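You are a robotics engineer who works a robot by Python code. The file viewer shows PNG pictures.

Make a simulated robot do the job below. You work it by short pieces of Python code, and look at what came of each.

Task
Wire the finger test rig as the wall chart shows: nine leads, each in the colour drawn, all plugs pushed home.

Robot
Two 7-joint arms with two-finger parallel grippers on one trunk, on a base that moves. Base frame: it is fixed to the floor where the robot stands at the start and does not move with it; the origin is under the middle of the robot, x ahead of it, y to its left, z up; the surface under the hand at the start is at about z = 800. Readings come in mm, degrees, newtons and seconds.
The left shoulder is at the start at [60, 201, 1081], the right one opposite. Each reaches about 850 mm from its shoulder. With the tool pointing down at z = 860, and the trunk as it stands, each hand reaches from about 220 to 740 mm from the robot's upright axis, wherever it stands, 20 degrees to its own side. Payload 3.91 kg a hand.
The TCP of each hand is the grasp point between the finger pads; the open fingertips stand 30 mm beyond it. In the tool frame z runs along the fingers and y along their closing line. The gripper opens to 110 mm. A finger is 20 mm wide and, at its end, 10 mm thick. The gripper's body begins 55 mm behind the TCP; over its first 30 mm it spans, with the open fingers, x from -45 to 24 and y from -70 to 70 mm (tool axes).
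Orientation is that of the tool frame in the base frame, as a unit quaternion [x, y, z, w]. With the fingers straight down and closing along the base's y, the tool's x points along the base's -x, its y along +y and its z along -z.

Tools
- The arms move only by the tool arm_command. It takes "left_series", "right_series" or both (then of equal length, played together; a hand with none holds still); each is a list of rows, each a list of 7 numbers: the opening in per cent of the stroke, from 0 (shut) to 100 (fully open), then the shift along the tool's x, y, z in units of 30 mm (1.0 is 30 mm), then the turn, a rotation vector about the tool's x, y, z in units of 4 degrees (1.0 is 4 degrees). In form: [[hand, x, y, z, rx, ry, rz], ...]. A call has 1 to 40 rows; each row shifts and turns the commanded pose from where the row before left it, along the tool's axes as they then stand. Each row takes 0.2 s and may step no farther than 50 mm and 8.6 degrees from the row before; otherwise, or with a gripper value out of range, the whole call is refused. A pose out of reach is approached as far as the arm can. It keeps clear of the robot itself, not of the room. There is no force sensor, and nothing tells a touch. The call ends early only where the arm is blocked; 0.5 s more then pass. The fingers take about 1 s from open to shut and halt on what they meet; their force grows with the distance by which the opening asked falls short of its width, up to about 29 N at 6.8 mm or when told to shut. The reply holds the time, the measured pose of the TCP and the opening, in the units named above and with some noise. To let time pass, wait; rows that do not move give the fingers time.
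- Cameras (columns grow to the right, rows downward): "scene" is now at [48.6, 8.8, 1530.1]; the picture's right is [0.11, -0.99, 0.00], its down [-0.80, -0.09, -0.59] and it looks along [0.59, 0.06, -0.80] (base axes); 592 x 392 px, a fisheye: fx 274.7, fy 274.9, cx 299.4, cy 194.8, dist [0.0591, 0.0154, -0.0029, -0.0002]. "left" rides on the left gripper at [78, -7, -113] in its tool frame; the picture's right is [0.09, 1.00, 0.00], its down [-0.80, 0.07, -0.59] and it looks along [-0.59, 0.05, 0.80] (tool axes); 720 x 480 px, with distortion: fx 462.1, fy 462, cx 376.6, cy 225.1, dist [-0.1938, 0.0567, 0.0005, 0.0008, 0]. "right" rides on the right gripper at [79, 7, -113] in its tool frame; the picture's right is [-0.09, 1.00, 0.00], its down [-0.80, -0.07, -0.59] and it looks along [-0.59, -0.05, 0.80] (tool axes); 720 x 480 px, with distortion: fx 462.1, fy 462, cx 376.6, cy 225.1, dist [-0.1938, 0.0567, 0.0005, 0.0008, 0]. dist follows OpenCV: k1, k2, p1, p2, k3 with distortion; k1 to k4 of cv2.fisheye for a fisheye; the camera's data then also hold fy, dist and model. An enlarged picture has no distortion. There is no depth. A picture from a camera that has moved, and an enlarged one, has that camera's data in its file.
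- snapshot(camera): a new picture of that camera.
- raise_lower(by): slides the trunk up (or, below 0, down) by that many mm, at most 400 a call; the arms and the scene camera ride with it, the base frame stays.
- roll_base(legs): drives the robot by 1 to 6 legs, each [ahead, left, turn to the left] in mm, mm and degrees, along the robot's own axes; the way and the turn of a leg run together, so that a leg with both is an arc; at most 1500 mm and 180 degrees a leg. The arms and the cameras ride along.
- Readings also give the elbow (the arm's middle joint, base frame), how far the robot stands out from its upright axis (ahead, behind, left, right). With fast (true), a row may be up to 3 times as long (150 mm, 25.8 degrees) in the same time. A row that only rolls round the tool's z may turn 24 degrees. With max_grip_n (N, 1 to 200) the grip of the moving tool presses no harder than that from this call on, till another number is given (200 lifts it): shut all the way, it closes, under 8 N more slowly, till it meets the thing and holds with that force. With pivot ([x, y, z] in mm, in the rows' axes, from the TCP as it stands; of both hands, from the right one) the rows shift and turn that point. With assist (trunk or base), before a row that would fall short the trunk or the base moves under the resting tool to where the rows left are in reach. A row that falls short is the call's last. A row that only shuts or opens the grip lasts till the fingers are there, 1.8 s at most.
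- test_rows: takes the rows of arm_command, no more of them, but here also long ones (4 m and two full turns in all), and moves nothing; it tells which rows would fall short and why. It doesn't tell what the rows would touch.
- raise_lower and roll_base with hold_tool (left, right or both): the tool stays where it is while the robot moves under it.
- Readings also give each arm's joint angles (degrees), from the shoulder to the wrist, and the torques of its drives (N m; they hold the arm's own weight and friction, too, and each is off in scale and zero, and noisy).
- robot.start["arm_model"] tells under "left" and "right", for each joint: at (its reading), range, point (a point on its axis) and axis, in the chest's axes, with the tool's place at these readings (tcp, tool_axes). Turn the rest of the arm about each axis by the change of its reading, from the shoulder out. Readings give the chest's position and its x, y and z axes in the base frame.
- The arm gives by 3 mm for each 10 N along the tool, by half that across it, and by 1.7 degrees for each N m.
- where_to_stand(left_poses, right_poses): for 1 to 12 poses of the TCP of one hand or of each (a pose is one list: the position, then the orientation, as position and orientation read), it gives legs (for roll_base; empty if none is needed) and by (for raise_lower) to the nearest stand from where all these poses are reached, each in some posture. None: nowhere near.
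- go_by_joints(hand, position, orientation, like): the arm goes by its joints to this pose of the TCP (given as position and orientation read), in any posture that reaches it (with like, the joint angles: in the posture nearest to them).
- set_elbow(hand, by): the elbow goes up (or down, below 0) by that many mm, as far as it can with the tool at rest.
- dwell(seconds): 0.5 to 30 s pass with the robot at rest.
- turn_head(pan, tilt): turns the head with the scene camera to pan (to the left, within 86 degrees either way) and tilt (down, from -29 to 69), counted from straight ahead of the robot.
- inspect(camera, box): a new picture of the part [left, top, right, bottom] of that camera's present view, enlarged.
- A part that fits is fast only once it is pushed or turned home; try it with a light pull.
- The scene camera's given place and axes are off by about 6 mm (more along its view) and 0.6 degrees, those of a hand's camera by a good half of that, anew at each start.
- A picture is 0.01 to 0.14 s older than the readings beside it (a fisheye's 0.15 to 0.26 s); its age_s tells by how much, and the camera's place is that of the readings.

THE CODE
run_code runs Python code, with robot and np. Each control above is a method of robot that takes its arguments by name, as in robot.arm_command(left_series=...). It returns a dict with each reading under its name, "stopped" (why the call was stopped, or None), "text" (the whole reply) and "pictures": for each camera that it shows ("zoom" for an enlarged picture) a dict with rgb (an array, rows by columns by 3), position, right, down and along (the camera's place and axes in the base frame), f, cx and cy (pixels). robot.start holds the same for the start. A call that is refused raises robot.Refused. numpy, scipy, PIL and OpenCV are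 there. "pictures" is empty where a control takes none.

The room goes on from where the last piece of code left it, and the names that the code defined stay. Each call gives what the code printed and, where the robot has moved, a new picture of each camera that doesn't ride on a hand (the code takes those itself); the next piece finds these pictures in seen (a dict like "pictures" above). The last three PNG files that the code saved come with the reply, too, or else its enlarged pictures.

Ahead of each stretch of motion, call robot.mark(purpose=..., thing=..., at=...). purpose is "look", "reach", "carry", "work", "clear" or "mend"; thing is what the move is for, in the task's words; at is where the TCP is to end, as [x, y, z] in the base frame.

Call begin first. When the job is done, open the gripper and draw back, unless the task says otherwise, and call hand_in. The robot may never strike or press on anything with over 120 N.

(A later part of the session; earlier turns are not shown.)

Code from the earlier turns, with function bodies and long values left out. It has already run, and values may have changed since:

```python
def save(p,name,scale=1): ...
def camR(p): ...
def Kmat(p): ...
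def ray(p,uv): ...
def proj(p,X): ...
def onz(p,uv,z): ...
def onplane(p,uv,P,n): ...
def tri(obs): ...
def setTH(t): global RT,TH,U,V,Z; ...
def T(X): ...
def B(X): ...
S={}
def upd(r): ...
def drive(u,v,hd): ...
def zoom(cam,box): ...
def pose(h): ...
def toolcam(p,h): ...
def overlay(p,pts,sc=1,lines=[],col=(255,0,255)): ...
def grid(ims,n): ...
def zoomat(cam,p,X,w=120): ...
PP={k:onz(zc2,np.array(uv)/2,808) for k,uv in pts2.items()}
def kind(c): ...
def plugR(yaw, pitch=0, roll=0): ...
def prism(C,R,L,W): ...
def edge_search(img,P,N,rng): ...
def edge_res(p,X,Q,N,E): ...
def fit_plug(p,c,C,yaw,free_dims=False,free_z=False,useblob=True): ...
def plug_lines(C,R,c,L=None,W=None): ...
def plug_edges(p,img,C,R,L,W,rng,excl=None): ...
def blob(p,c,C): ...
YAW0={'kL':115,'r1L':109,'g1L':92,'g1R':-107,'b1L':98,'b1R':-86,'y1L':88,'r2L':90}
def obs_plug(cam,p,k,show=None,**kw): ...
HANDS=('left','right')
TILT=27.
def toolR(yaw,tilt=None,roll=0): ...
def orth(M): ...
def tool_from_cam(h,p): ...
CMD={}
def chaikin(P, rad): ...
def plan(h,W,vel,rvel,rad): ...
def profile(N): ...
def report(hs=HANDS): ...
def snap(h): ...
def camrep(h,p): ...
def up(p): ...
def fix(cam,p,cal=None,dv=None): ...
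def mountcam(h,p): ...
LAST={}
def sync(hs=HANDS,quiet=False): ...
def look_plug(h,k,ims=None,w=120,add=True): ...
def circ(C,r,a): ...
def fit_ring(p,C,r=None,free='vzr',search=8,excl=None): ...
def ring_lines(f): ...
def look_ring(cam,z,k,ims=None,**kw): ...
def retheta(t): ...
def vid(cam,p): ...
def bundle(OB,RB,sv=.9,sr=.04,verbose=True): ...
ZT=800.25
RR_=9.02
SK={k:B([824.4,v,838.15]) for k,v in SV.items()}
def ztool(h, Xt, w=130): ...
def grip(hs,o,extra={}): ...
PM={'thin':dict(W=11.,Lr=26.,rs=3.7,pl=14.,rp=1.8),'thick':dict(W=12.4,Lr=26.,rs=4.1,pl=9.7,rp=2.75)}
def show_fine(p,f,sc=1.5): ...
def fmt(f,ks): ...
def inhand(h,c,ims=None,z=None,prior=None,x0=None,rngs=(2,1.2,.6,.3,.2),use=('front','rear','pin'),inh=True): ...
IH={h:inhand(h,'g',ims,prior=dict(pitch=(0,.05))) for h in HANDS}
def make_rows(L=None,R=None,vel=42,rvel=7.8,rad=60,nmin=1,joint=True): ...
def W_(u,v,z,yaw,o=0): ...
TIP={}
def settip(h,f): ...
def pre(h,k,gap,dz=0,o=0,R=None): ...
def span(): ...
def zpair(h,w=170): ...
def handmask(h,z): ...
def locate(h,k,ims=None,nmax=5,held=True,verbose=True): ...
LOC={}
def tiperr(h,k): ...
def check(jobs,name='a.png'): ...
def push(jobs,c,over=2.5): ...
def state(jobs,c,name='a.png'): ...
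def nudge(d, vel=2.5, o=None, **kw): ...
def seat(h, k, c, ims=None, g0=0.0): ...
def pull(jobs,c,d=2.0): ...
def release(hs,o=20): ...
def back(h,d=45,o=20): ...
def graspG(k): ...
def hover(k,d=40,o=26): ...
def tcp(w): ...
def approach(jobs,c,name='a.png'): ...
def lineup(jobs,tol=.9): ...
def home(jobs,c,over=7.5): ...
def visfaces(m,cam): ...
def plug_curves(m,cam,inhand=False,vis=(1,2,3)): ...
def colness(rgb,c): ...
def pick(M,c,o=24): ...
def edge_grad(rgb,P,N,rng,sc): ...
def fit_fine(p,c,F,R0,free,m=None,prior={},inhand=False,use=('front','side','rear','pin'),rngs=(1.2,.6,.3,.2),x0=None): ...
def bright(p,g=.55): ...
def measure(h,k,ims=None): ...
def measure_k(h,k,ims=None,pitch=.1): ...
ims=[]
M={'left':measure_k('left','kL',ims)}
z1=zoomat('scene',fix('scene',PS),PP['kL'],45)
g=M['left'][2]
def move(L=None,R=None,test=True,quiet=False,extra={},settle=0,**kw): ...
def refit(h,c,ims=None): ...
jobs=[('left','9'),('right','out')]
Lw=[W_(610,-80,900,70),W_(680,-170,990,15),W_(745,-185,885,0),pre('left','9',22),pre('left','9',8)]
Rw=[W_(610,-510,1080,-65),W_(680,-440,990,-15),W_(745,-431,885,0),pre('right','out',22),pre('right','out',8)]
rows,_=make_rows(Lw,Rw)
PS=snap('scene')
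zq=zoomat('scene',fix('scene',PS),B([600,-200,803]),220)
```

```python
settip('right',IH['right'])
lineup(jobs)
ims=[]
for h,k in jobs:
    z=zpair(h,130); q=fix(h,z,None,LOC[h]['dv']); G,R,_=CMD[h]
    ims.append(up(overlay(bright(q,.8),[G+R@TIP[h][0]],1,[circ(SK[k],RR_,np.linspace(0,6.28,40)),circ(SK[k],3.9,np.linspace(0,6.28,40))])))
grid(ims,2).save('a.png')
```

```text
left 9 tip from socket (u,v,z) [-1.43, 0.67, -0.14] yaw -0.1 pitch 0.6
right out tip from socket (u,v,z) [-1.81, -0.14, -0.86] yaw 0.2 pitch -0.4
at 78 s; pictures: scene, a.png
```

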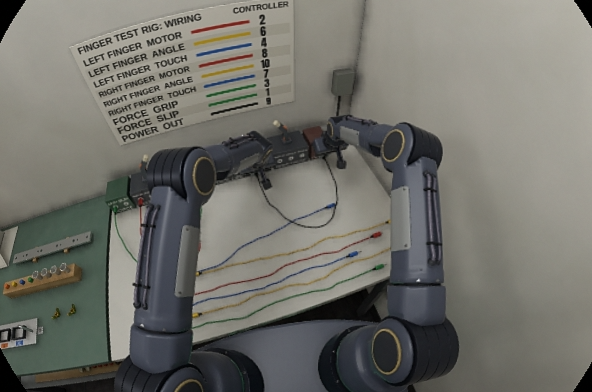

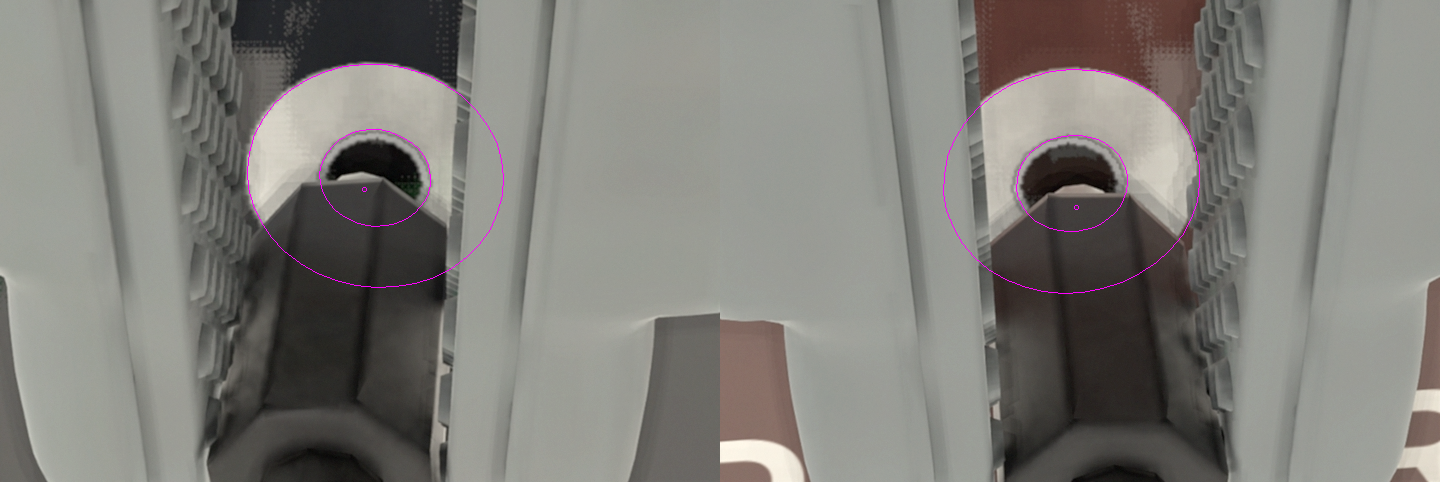

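```python
gaps=home(jobs,'k')
if max(gaps)<1.3: print(pull(jobs,'k'))
PS=snap('scene'); zq=zoomat('scene',fix('scene',PS),B([600,-380,803]),60); save(zq,'c.png',1.5)
```

```text
rows 7 t 79.8
left G [ 811.4 -184.8  836.1] err [-8.  -0.2 -0.6] rot [0.3 0.6 0.2] w 12.6 elbow [ 486.  -26. 1200.] j [-20, 76, -6, 51, -39, 42, 52]
right G [ 811.2 -431.7  836.9] err [-8.9 -0.1 -0.9] rot [-0.   1.1  0. ] w 12.2 elbow [ 429. -422. 1179.] j [6, 70, 4, 46, -25, 39, -4]
left depth by hand 9.8 from aim [-7.61, -0.1, 0.27] J6 -2.66
left 9 GAP 0.86 ring dz 0.02 l -0.08 yaw 0.76 pitch -2.36 roll -8.33 rms 0.025
right depth by hand 9.3 from aim [-8.12, 0.18, 0.07] J6 -4.15
right out GAP 0.89 ring dz 0.05 l 0.20 yaw -0.40 pitch -2.14 roll 4.57 rms 0.026
   hand from aim [1.97, -0.05, 0.02] J6 -0.3
left 9 GAP 1.05 ring dz 0.06 l -0.08 yaw 0.60 pitch -1.54 roll -8.68 rms 0.024
   hand from aim [2.01, 0.25, -0.37] J6 0.49
right out GAP 1.13 ring dz -0.02 l 0.25 yaw -0.41 pitch -1.08 roll 4.80 rms 0.028
[np.float64(1.0540243917437004), np.float64(1.1315966179343186)]
at 81 s; pictures: scene, b.png, a.png, c.png
```

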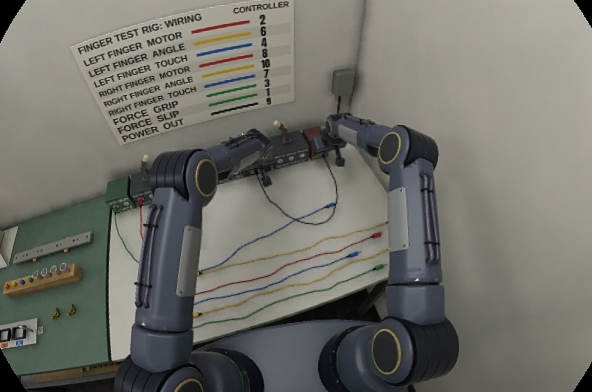

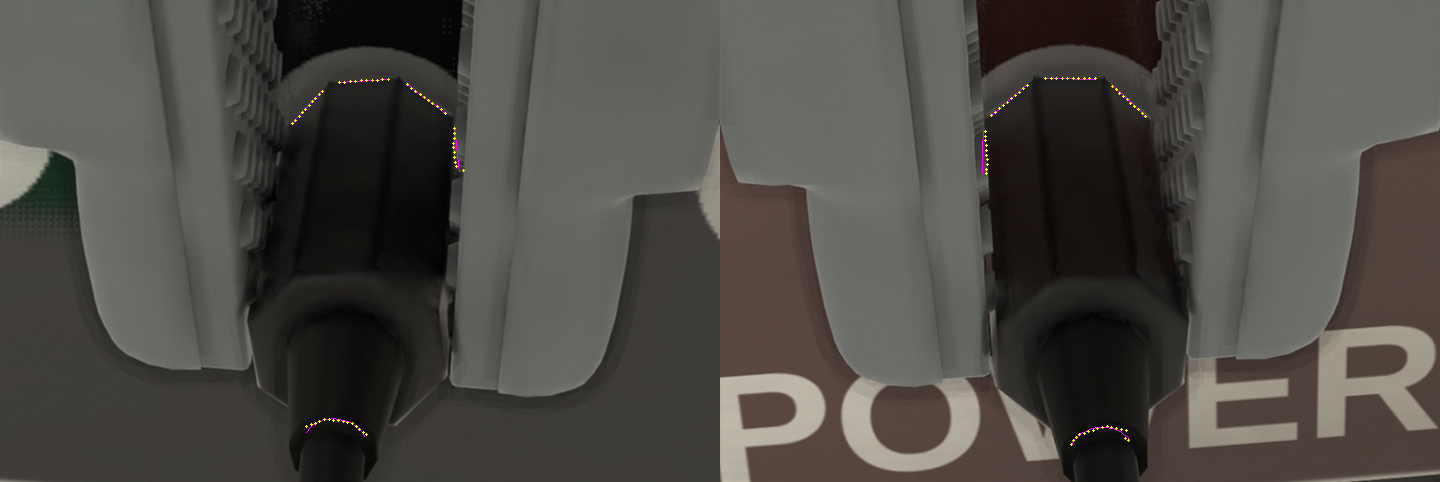

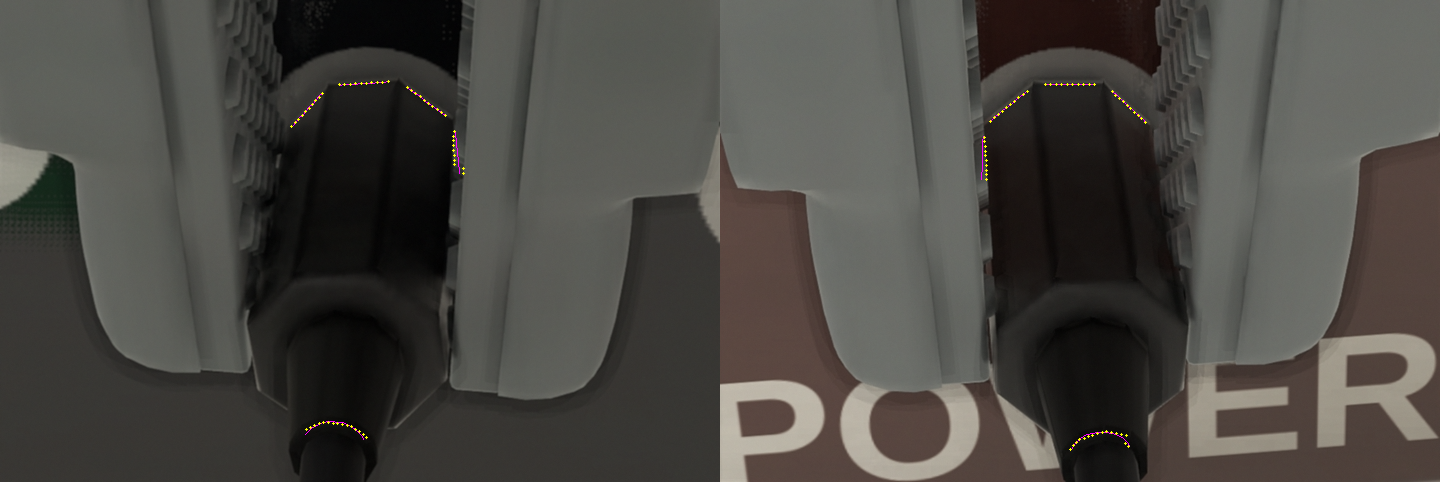

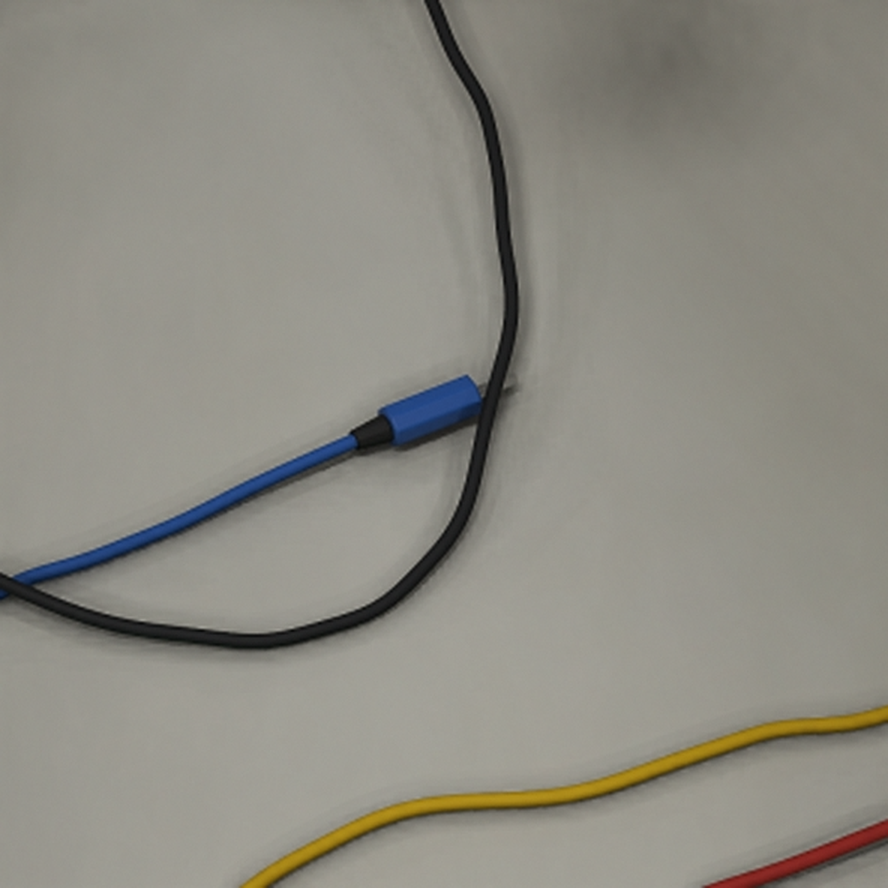

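```python
release(HANDS)
Lw=[back('left'),W_(640,20,910,55,26),hover('b1L',75),hover('b1L')]
Rw=[back('right'),W_(690,-390,905,-45,26),hover('b1R',75),hover('b1R')]
robot.mark(purpose='reach',thing='both plugs of the blue lead',at=tcp(Lw[-1]))
move(Lw,Rw,settle=1); sync()
ims=[]; M={h:measure(h,k,ims) for h,k in(('left','b1L'),('right','b1R'))}
grid(ims+[up(LAST['left']),up(LAST['right'])],2).save('a.png')
```

```text
t 81.8 None {'left': 19.6, 'right': 20.2}
rows 19 t 86.7
left G [510.8 214.7 839.9] err [ 0.7  1.7 -1.4] rot [-0.4  0.5 -0.4] w 25.8 elbow [ 413.   48. 1337.] j [-25, 46, -47, 119, -30, 29, 125]
right G [ 601.1 -363.4  842.4] err [-2.3 -0.   1.1] rot [-0.2  0.4 -0.2] w 26.5 elbow [ 388. -198. 1278.] j [-40, 66, -42, 88, -12, 42, 102]
left cam-derived err [2.3 0.6 0.7] [-0.29, 0.38, -0.27]
right cam-derived err [-1.4 -0.1  1.5] [-0.23, 0.34, -0.17]
left b1L [508.8 230.8 807.4] moved [1.6 0.2 1.5] yaw 97.6 f -1.73 l -0.21 u 1.54 roll 2.54 rms 0.016 cost 0.28 table 801.7
right b1R [ 608.8 -381.8  806.3] moved [ 4.3 -0.6  0.5] yaw -84.8 f -0.46 l -0.19 u 0.48 roll -11.05 rms 0.027 cost 0.74 table 800.5
at 87 s; pictures: scene, a.png
```

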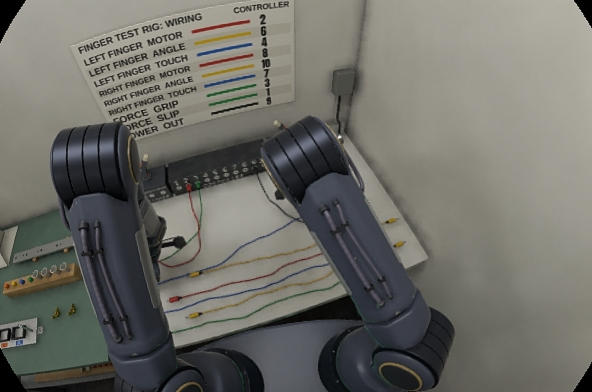

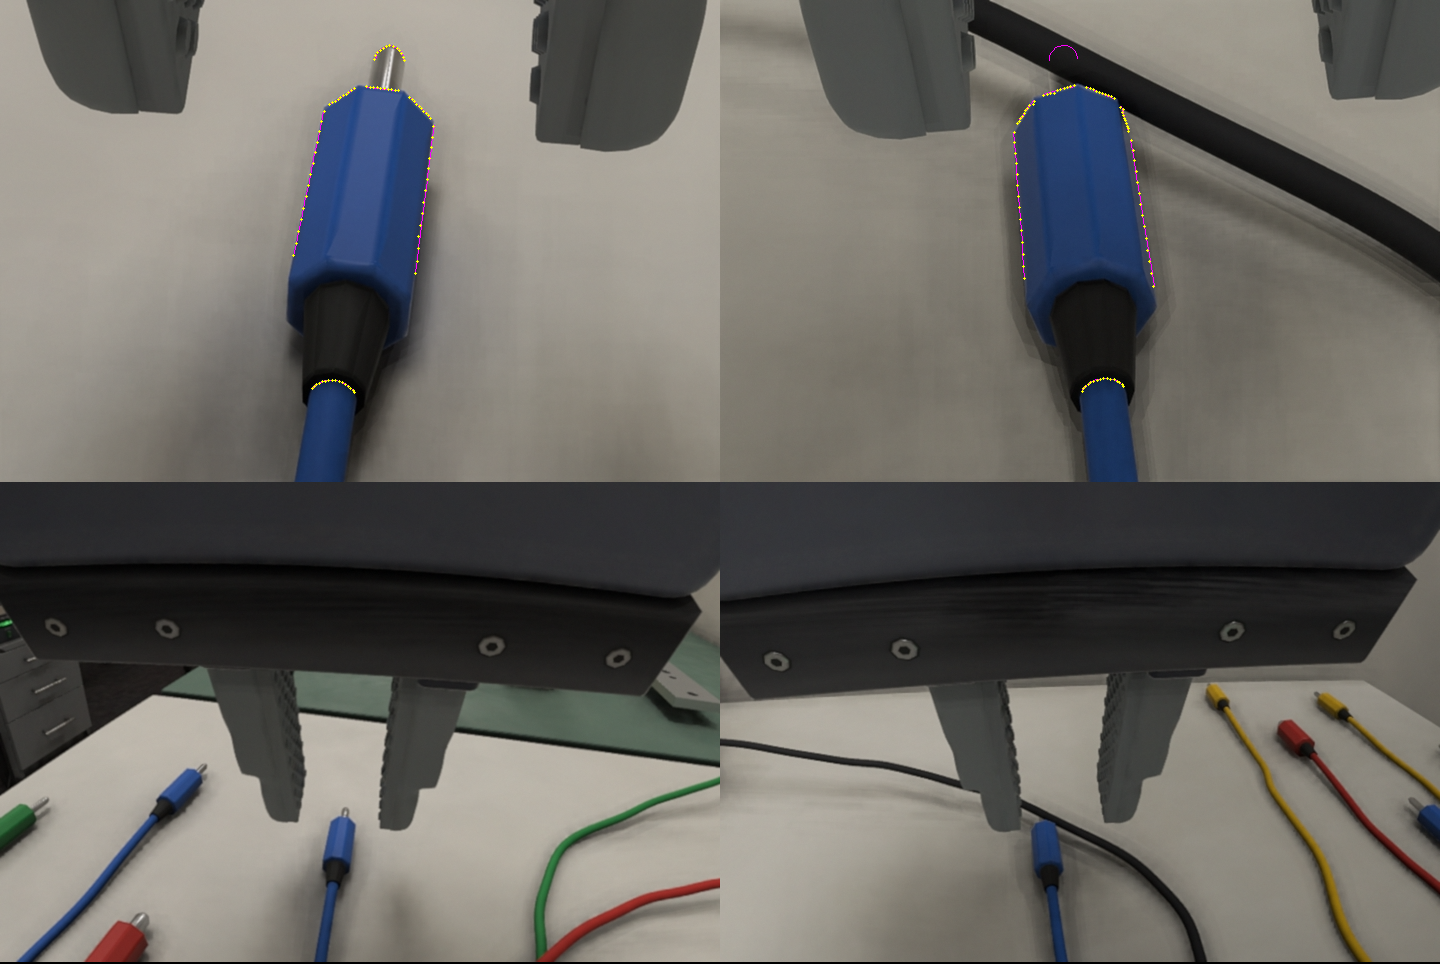

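```python
def pick(M,c,o=24):
    Wp={}
    for h,(C,yaw,g) in M.items():
        P,R=tool_from_cam(h,LAST[h]); CMD[h][0]=P+30*R[:,2]; CMD[h][1]=R
        G=C-0.8*plugR(yaw)[:,0]; G[2]=C[2]-g['h']+1.0+10*np.sin(np.radians(TILT)); R=toolR(yaw)
        Wp[h]=[(G-14*R[:,2],R,o),(G,R,o)]
    rows,new=make_rows(Wp.get('left'),Wp.get('right'),vel=15,rad=10)
    for k in rows: rows[k]+=[[o/1.1,0,0,0,0,0,0],[0,0,0,0,0,0,0]]
    t=robot.test_rows(**rows)['text']; assert 'every row is in reach' in t,t
    r=upd(robot.arm_command(**rows)); CMD.update(new)
    for h in M: CMD[h][2]=0
    print(r['stopped'],r['t']); report(list(M)); sync(list(M)); ims=[]
    for h,(C,yaw,g) in M.items():
        z=ztool(h,[0,0,30],150); P,R=pose(h); za=(CMD[h][0][2]+(P+30*R[:,2])[2])/2
        ue=.5*(g['h']-1.0-10*np.sin(np.radians(TILT)))+.5*(ZT+g['h']-za); print('expected u %.2f'%ue)
        IH[h]=min((inhand(h,c,None,z=z,prior=dict(pitch=(0,.25),roll=(0,10),u=(ue,.6)),use=('front','rear','pin') if c not in 'rk' else('front','rear'),x0=dict(u=ue,roll=r0),rngs=(1.5,.8,.4,.2)) for r0 in(-8,8)),key=lambda f:f['cost']); settip(h,IH[h])
        ims.append(up(show_fine(fix(h,mountcam(h,z)),IH[h],1)))
    grid(ims,2).save('a.png')
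pick({'left':M['left']},'b')
Lw=[W_(512,245,830,97),W_(514,264,850,96)]
robot.mark(purpose='carry',thing='blue lead, drawn clear of the black loop',at=tcp(Lw[-1]))
move(Lw,vel=15,settle=1); sync(quiet=True)
PP['b1R']=M['right'][0]-plugR(-85)[:,0]*35
ims=[]; M={'right':measure('right','b1R',ims)}
grid(ims+[up(LAST['right'])],2).save('b.png')
```

```text
None 88.6
left G [507.9 230.7 804. ] err [-1.   0.7 -3.2] rot [-0.2  0.4  0.3] w 10.5 elbow [ 443.   44. 1305.] j [-20, 52, -46, 119, -32, 21, 128]
left cam-derived err [ 0.3  1.4 -2.6] [-0.07, 0.35, 0.32]
expected u 0.82
left f -0.47 l -0.12 u 0.97 yaw -0.10 pitch -0.07 roll 0.39 rms 0.012 sd u 0.27 tip [26.28, -0.15, 0.95]
left f -0.47 l -0.12 u 0.97 yaw -0.10 pitch -0.07 roll 0.38 rms 0.012 sd u 0.27 tip [26.28, -0.15, 0.95]
rows 7 t 91.0
left G [512.  262.2 850.5] err [-2.  -1.8  0.5] rot [-0.  -0.2  0.1] w 10.8 elbow [ 412.   77. 1343.] j [-20, 43, -50, 119, -36, 25, 120]
right b1R [ 610.3 -350.1  805.3] moved [ 4.5 -3.2 -1.1] yaw -79.6 f 1.51 l -0.07 u -1.06 roll -2.87 rms 0.024 cost 0.57 table 799.6
at 91 s; pictures: scene, a.png, b.png
```

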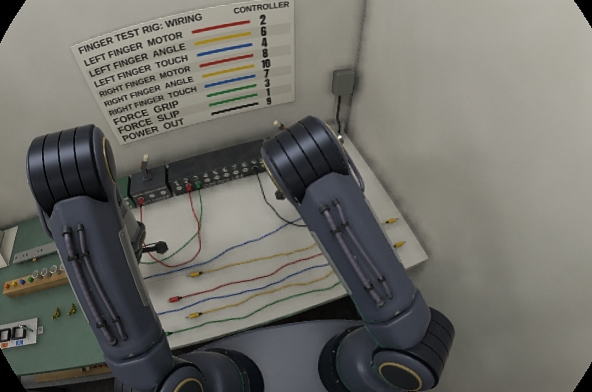

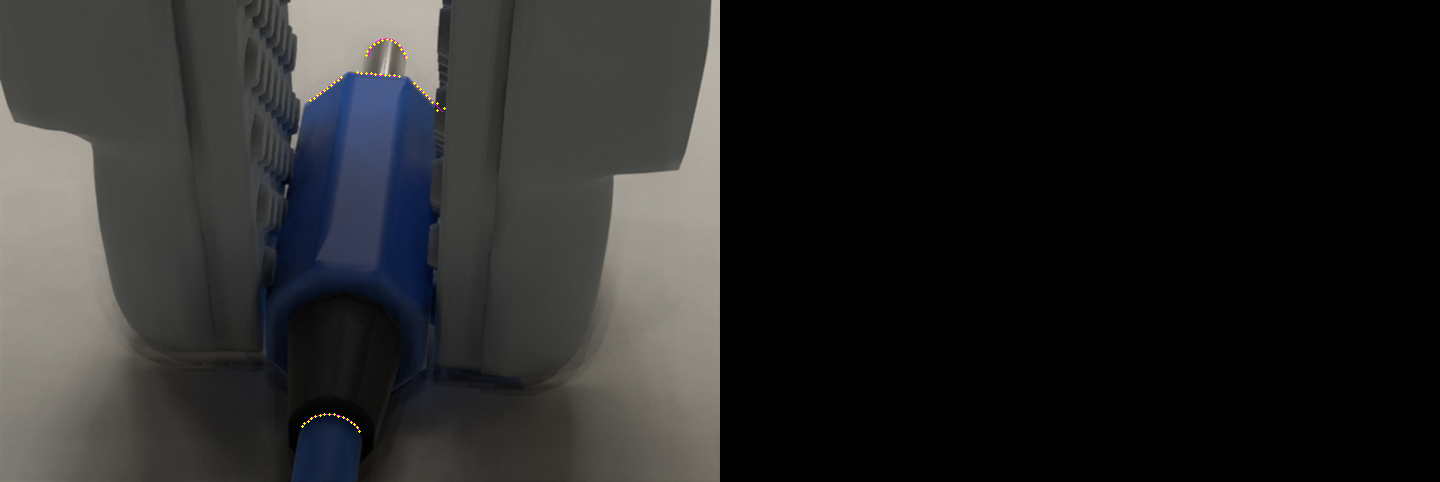

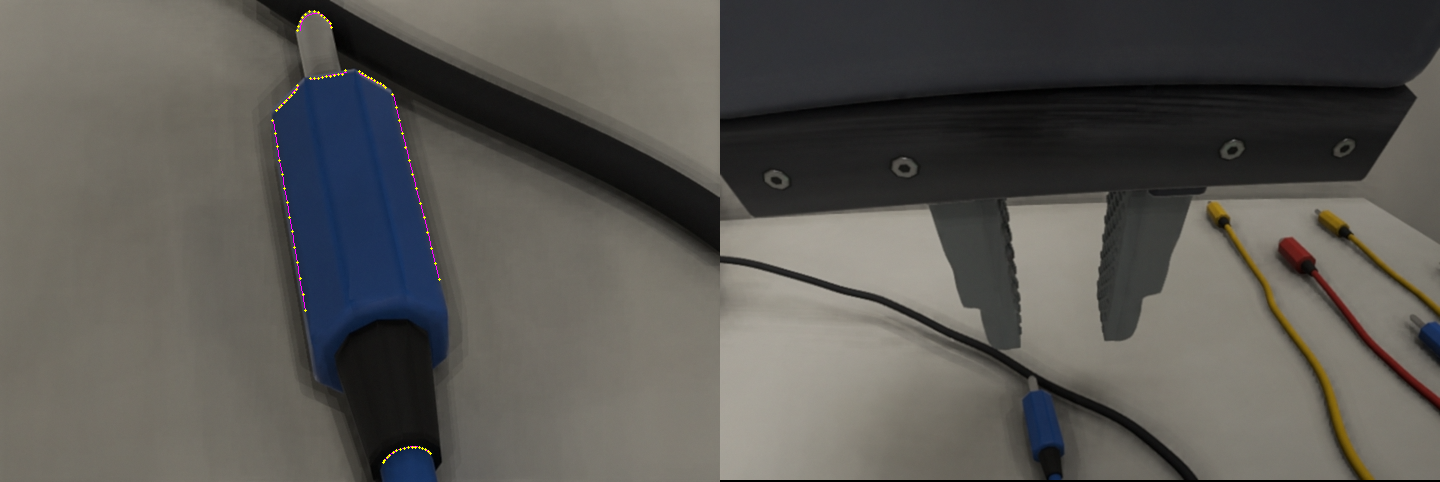

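```python
robot.mark(purpose='reach',thing='right plug of the blue lead',at=(M['right'][0]-30*toolR(-80)[:,2]).tolist())
pick(M,'b',o=22)
import shutil; shutil.copy('a.png','c.png')
assert 10<S['right_gripper_width']<12
jobs=[('left','7'),('right','rt')]
Lw=[W_(560,215,935,75),W_(690,-40,980,20),W_(745,-117,885,0),pre('left','7',22),pre('left','7',7)]
Rw=[W_(615,-340,850,-75),W_(700,-355,905,-25),W_(745,-362,880,0),pre('right','rt',22),pre('right','rt',7)]
rows,_=make_rows(Lw,Rw); print(len(rows['left_series']),span())
robot.mark(purpose='carry',thing='blue lead to controller 7 and RIGHT FINGER TOUCH',at=tcp(Lw[-1]))
move(Lw,Rw,settle=1); approach(jobs,'b')
PS=snap('scene'); zq=zoomat('scene',fix('scene',PS),B([600,-200,803]),220); save(zq,'b.png',2)
```

```text
None 92.9
right G [ 610.1 -348.1  804. ] err [-0.   1.3 -1.2] rot [ 0.1  0.1 -0. ] w 10.5 elbow [ 400. -194. 1256.] j [-38, 70, -40, 88, -15, 35, 101]
right cam-derived err [-0.4  2.1  0.1] [0.28, -0.1, -0.09]
expected u 0.72
right f -0.62 l -0.22 u 2.44 yaw -0.52 pitch 0.50 roll 6.55 rms 0.017 sd u 0.28 tip [26.13, -0.35, 2.56]
right f -0.38 l -0.23 u 2.26 yaw -0.50 pitch 0.51 roll 6.47 rms 0.017 sd u 0.28 tip [26.37, -0.35, 2.38]
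17 [611, 596, 573, 547, 524, 489, 455, 421, 388, 357, 332, 299, 274, 256, 245, 245, 245]
rows 18 t 97.5
left G [ 788.  -117.3  836.3] err [-3.1 -0.8 -0.9] rot [ 0.2 -0.1 -0.4] w 10.8 elbow [ 473.    5. 1251.] j [-19, 65, -12, 71, -40, 29, 54]
right G [ 790.  -364.6  834. ] err [-1.1 -3.3 -1.7] rot [-0.2  0.1 -0.1] w 10.5 elbow [ 419. -389. 1219.] j [-1, 65, 1, 62, -32, 30, 11]
left f -0.44 l 0.01 u 0.97 yaw 0.34 pitch -0.02 roll 0.29 rms 0.007 sd u 0.05 tip [26.31, 0.09, 0.96]
left 7 rings [('8', 32), ('5', 72), ('4', 72), ('10', 72), ('3', 52)] dv [-0.88, 0.57, -0.39] [0.11, -0.03, -0.04] rms 0.12 sd 0.45
left 7 tip from socket (u,v,z) [-9.83, 0.16, 0.32] yaw -0.0 pitch 0.0
right f -0.13 l -0.10 u 2.26 yaw -0.12 pitch 1.05 roll 7.63 rms 0.008 sd u 0.05 tip [26.61, -0.13, 2.51]
right rt rings [('ra', 62), ('out', 22), ('rm', 72)] dv [-1.09, 0.4, 0.55] [-0.06, -0.08, 0.04] rms 0.13 sd 0.62
right rt tip from socket (u,v,z) [-7.45, -2.02, -0.32] yaw -0.1 pitch 0.9
at 98 s; pictures: scene, c.png, a.png, b.png
```

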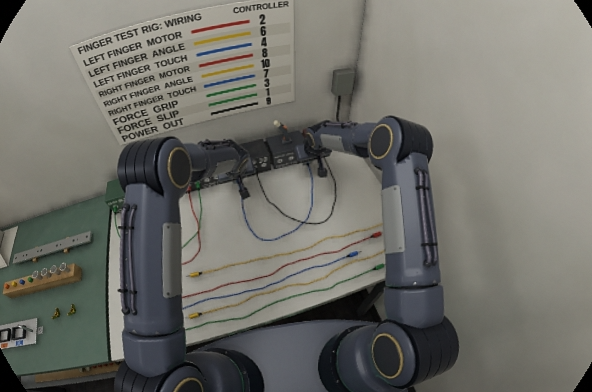

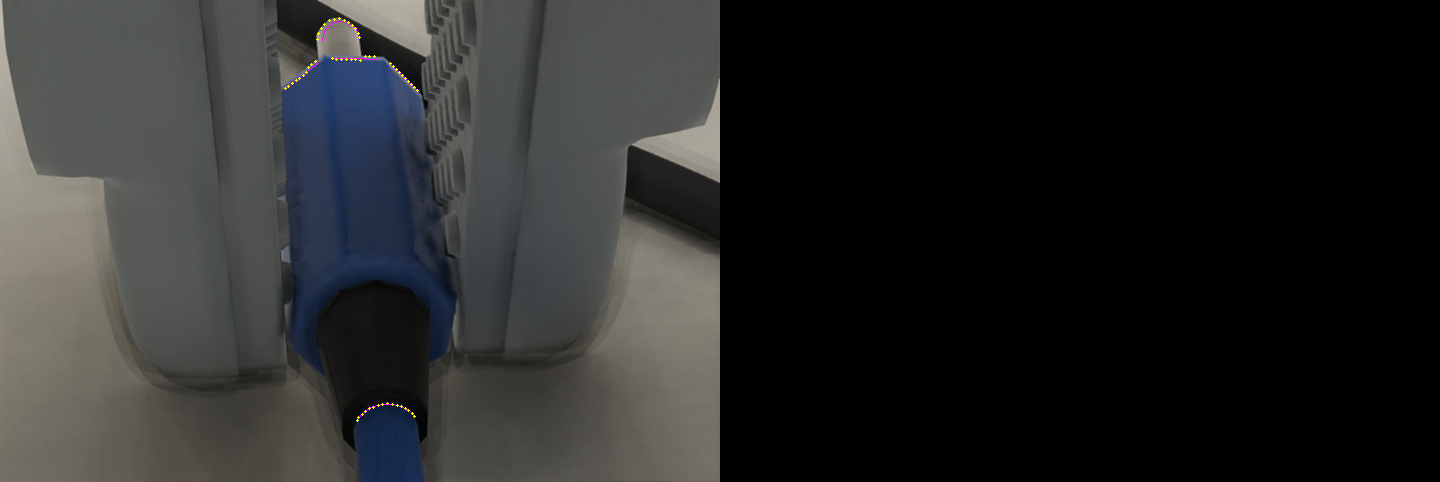

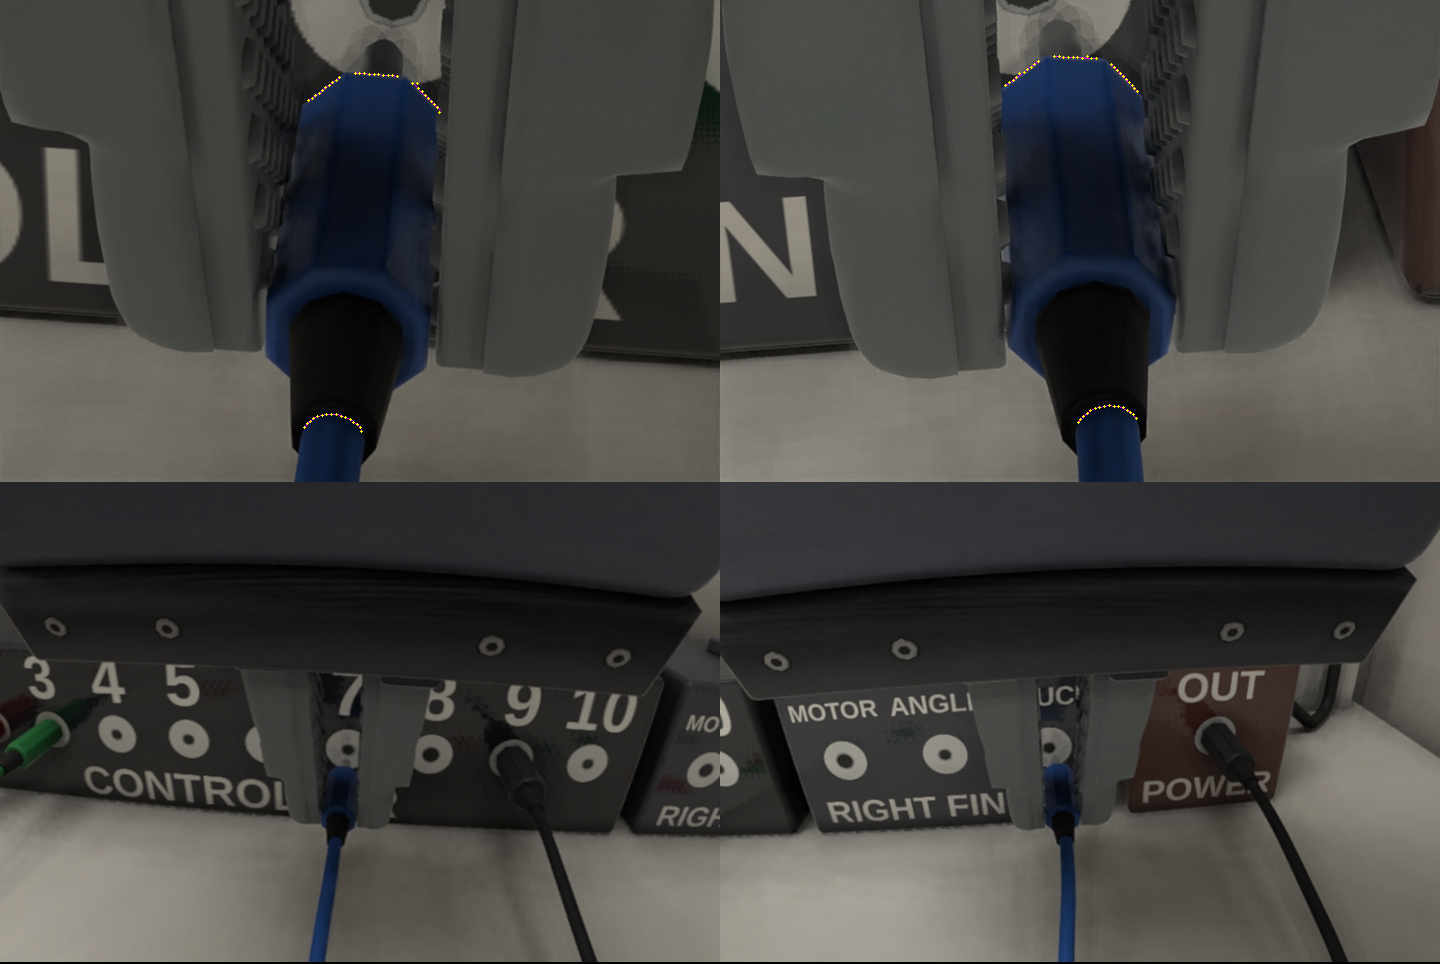

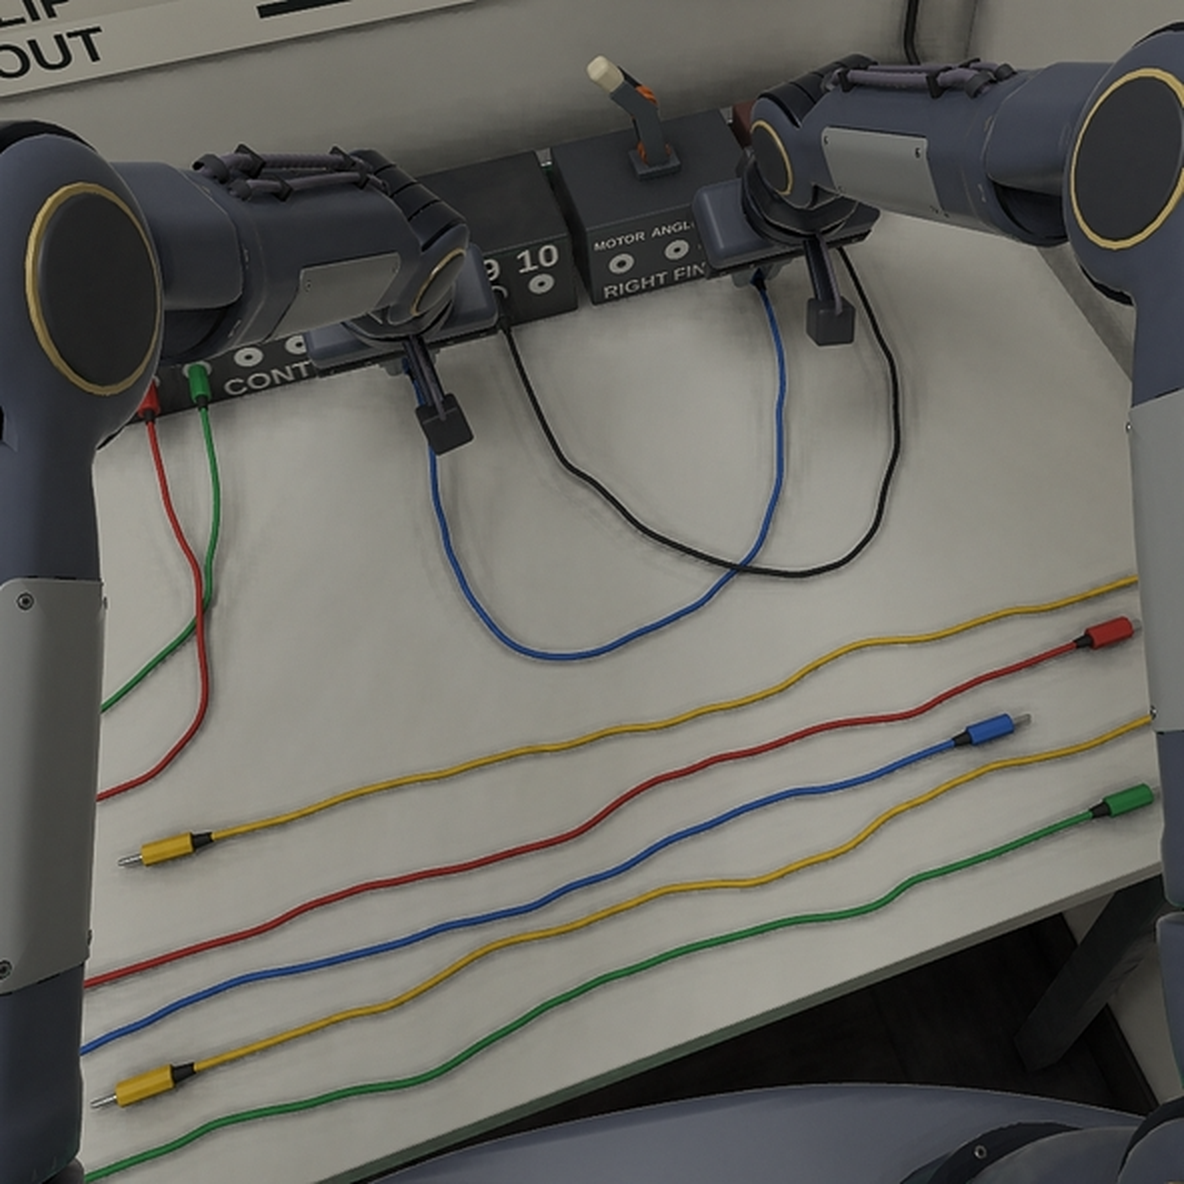

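```python
x=IH['right']['x']; x['f']+=(x['u']-1.4)/np.tan(np.radians(29)); x['u']=1.4; x['pitch']+=1.2; refit('right','b')
def plug_in(jobs,c):
    lineup(jobs); gaps=home(jobs,c)
    if max(gaps)<1.3: print('after pull',np.round(pull(jobs,c),2).tolist())
    else: print('NOT HOME')
plug_in(jobs,'b')
```

```text
right f 1.43 l -0.17 u 1.40 yaw -0.10 pitch 1.68 roll 7.68 rms 0.007 sd u 0.05 tip [28.17, -0.19, 1.81]
left 7 tip from socket (u,v,z) [-2.14, 0.16, 0.21] yaw 0.4 pitch 0.2
right rt tip from socket (u,v,z) [-2.64, 0.26, 0.1] yaw -0.1 pitch 1.5
rows 8 t 100.2
left G [ 812.1 -117.   836.2] err [-7.5 -0.3 -0.9] rot [0.3 1.  0.1] w 10.8 elbow [ 488.   15. 1226.] j [-16, 69, -8, 62, -38, 35, 48]
right G [ 810.6 -361.7  835.7] err [-7.2 -0.3 -0.7] rot [-0.   0.8 -0.1] w 10.5 elbow [ 433. -387. 1195.] j [-1, 70, 3, 52, -30, 36, 8]
left depth by hand 13.2 from aim [-8.37, -0.03, 0.64] J6 -2.89
left 7 GAP 0.40 ring dz -0.00 l 0.11 yaw 0.66 pitch -0.85 roll 1.46 rms 0.017
right depth by hand 14.3 from aim [-7.24, 0.04, 0.33] J6 -5.19
right rt GAP 0.81 ring dz -0.02 l 0.09 yaw -0.43 pitch -0.01 roll 7.73 rms 0.021
   hand from aim [1.97, 0.05, 0.33] J6 -0.44
left 7 GAP 0.56 ring dz -0.01 l 0.15 yaw 0.48 pitch 0.07 roll 1.08 rms 0.017
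   hand from aim [2.06, 0.06, 0.06] J6 -1.22
right rt GAP 0.56 ring dz 0.01 l 0.30 yaw -0.11 pitch 1.17 roll 7.80 rms 0.017
after pull [0.56, 0.56]
at 101 s; pictures: scene, b.png, a.png
```

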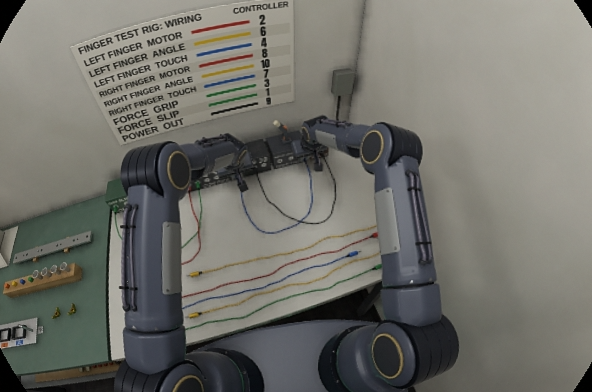

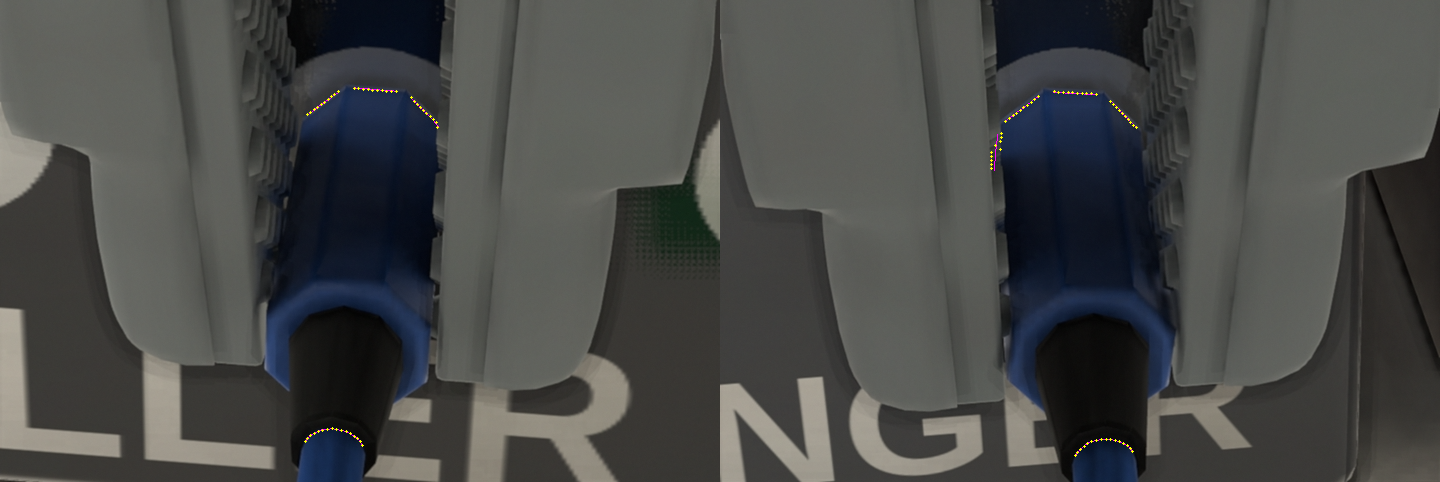

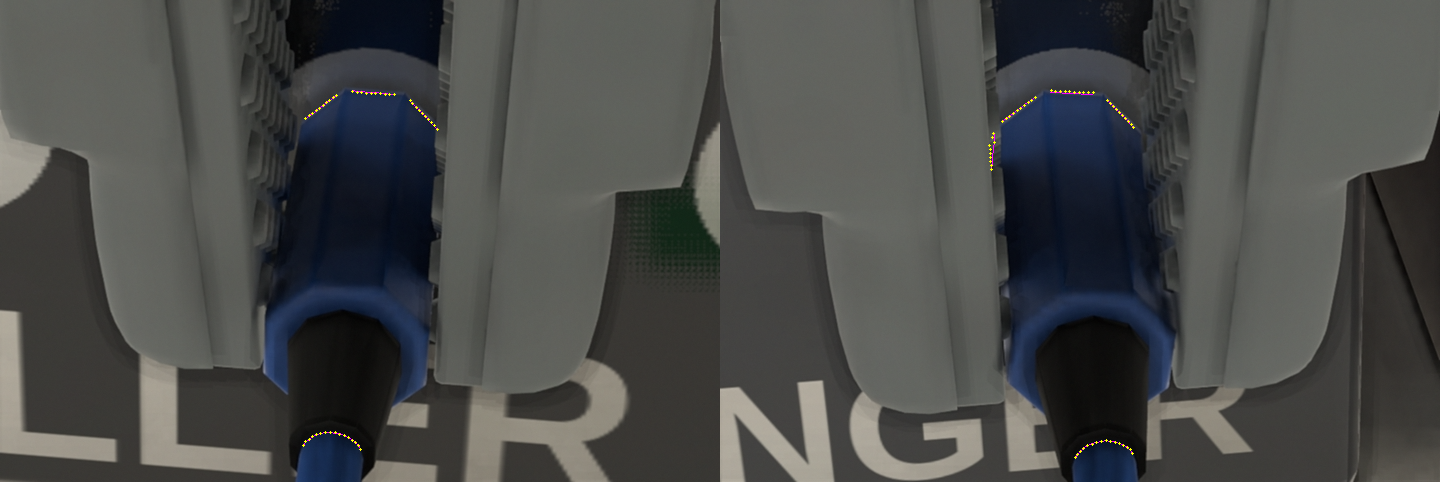

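```python
def goto_pair(kl,kr,midL,midR,rel=HANDS,o=26):
    if rel: release(rel)
    Lw=[back('left'),midL,hover(kl,75,o),hover(kl,40,o)]; Rw=[back('right'),midR,hover(kr,75,o),hover(kr,40,o)]
    robot.mark(purpose='reach',thing='both plugs of the %s lead'%COL[kl[0]],at=tcp(Lw[-1]))
    move(Lw,Rw,settle=1); sync(); ims=[]; M={h:measure(h,k,ims) for h,k in(('left',kl),('right',kr))}
    grid(ims+[up(LAST['left']),up(LAST['right'])],2).save('b.png'); return M
COL=dict(g='green',r='red',b='blue',y='yellow',k='black')
PP['y1R']=B([486,-542,806]); 
M=goto_pair('y1L','y1R',W_(640,-30,910,45,26),W_(630,-440,910,-50,26))
```

```text
t 101.7 None {'left': 19.6, 'right': 20.4}
rows 18 t 105.7
left G [512.   60.5 840.7] err [ 1.2 -1.2 -0.6] rot [ 0.2  0.2 -0.1] w 25.8 elbow [ 369.  -46. 1330.] j [-45, 55, -40, 116, -21, 36, 131]
right G [ 488.9 -525.6  838.4] err [ 2.7 -1.5 -3. ] rot [ 0.1 -0.1  0.2] w 26.5 elbow [ 377. -289. 1311.] j [-27, 54, -51, 109, -21, 21, 93]
left cam-derived err [ 0.5 -2.4  0.6] [0.17, 0.2, -0.07]
right cam-derived err [ 1.8  0.3 -1.2] [0.0, -0.09, 0.35]
left y1L [510.7  79.9 806.4] moved [-0.8  0.3  0.6] yaw 87.6 f -0.60 l -0.17 u 0.57 roll -5.47 rms 0.013 cost 0.24 table 800.7
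right y1R [ 482.6 -543.8  805.6] moved [-3.4 -1.8 -0.4] yaw -92.5 f 0.82 l 0.07 u -0.43 roll 0.47 rms 0.011 cost 0.19 table 800.0
at 106 s; pictures: scene, b.png
```

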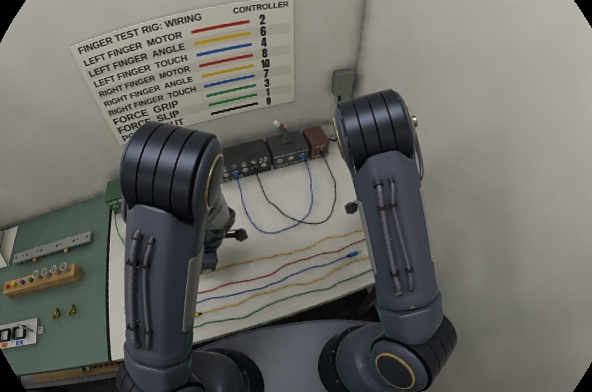

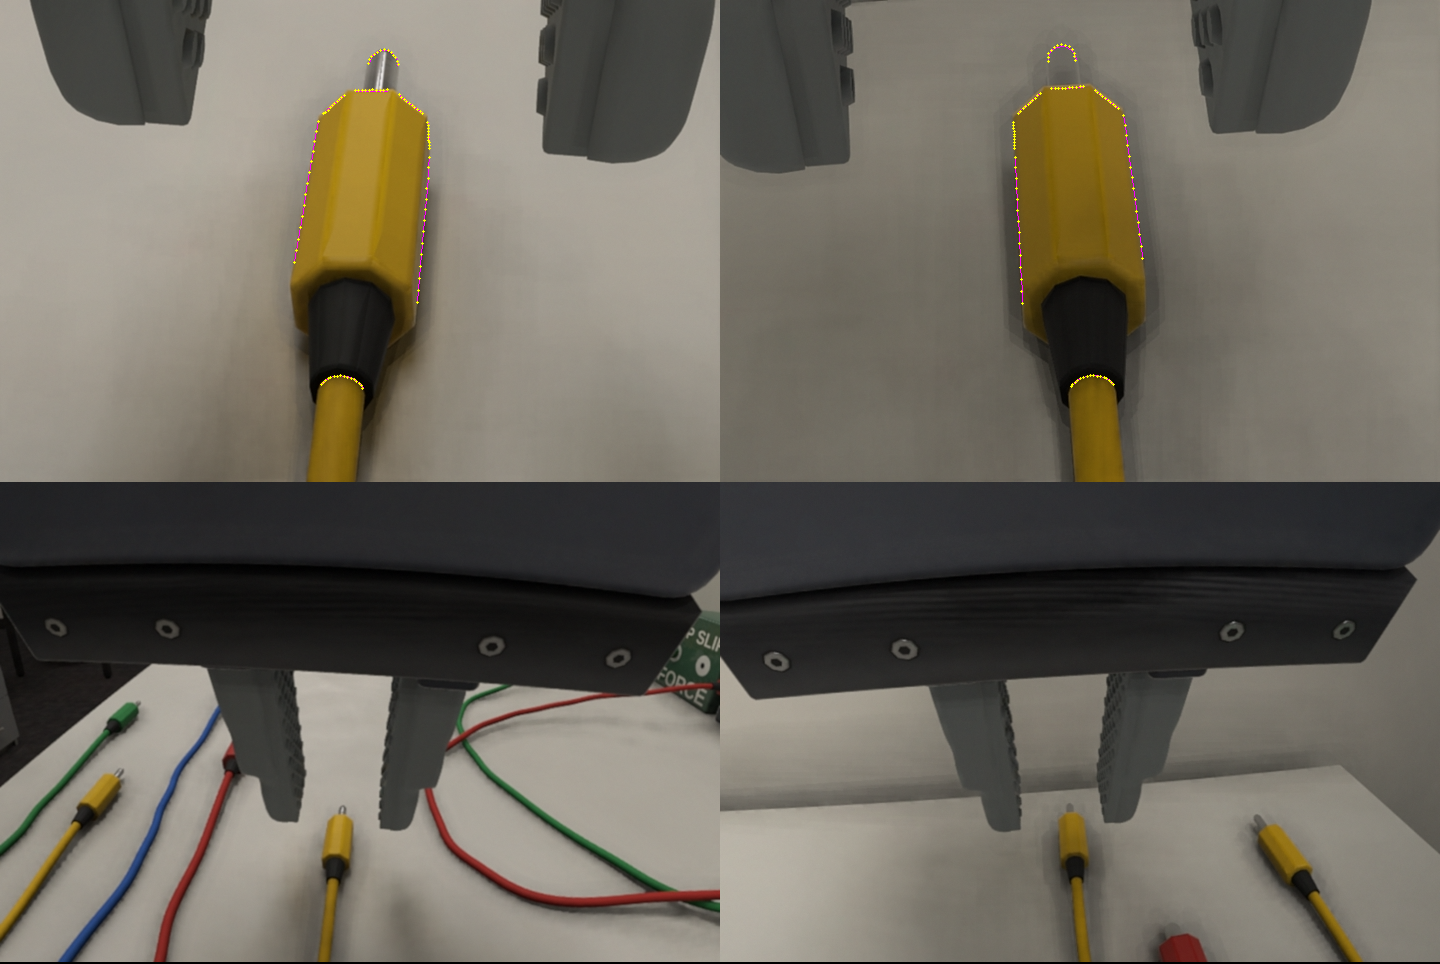

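```python
pick(M,'y'); shutil.copy('a.png','c.png')
assert all(10<S[h+'_gripper_width']<12 for h in HANDS)
jobs=[('right','ra')]
Lw=[W_(530,55,910,75),W_(660,-90,1030,20),W_(735,-130,915,0),W_(745,-135,890,0),W_(748,-135,885,0)]
Rw=[W_(510,-510,910,-80),W_(660,-365,1030,-20),W_(742,-320,895,0),pre('right','ra',22),pre('right','ra',7)]
rows,_=make_rows(Lw,Rw); print(len(rows['left_series']),span())
robot.mark(purpose='carry',thing='yellow lead to RIGHT FINGER ANGLE',at=tcp(Rw[-1]))
move(Lw,Rw,settle=1); approach(jobs,'y')
PS=snap('scene'); zq=zoomat('scene',fix('scene',PS),B([600,-200,803]),220); save(zq,'b.png',1.5)
```

```text
None 107.7
left G [509.3  81.8 805.9] err [-1.3  2.8 -0.3] rot [-0.4 -0.2 -0.2] w 10.7 elbow [ 393.  -57. 1304.] j [-41, 60, -40, 118, -21, 27, 132]
right G [ 481.5 -545.5  804.3] err [-1.1 -2.5 -1.2] rot [ 0.1  0.1 -0.3] w 10.2 elbow [ 401. -304. 1285.] j [-21, 58, -49, 106, -19, 18, 94]
left cam-derived err [ 0.8  1.4 -0.4] [-0.36, -0.21, -0.07]
right cam-derived err [-0.8 -0.7 -0.9] [0.18, 0.09, -0.34]
expected u 0.16
left f -1.87 l -0.06 u 0.61 yaw 0.29 pitch 0.21 roll -1.91 rms 0.013 sd u 0.26 tip [24.88, 0.01, 0.66]
left f -1.87 l -0.06 u 0.61 yaw 0.29 pitch 0.21 roll -1.91 rms 0.013 sd u 0.26 tip [24.88, 0.01, 0.66]
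expected u 0.67
right f -1.43 l 0.05 u 1.00 yaw 0.08 pitch 0.40 roll 3.50 rms 0.019 sd u 0.29 tip [25.32, 0.07, 1.09]
right f -1.44 l 0.05 u 1.00 yaw 0.08 pitch 0.40 roll 3.51 rms 0.019 sd u 0.29 tip [25.31, 0.07, 1.09]
19 [618, 602, 579, 545, 523, 493, 458, 422, 386, 351, 319, 294, 256, 233, 214, 198, 192, 195, 196]
rows 20 t 112.0
left G [ 746.8 -133.4  883.1] err [-1.2  1.6 -1.9] rot [0.4 0.1 0. ] w 10.7 elbow [ 436.   -5. 1298.] j [-28, 58, -17, 80, -36, 30, 56]
right G [ 791.8 -319.4  838.5] err [-0.3  0.2  1.5] rot [-0.1 -0.3  0.3] w 10.2 elbow [ 428. -349. 1226.] j [-9, 66, -6, 63, -24, 28, 12]
right f -0.90 l 0.02 u 0.99 yaw -0.07 pitch 1.33 roll 4.28 rms 0.012 sd u 0.05 tip [25.84, 0.0, 1.32]
right ra rings [('rm', 52), ('rt', 22), ('10', 72), ('out', 30), ('9', 33)] dv [-0.69, -0.72, -0.55] [-0.15, -0.07, 0.02] rms 0.18 sd 0.58
right ra tip from socket (u,v,z) [-6.47, 1.84, 2.94] yaw 0.3 pitch 1.6
at 112 s; pictures: scene, c.png, a.png, b.png
```

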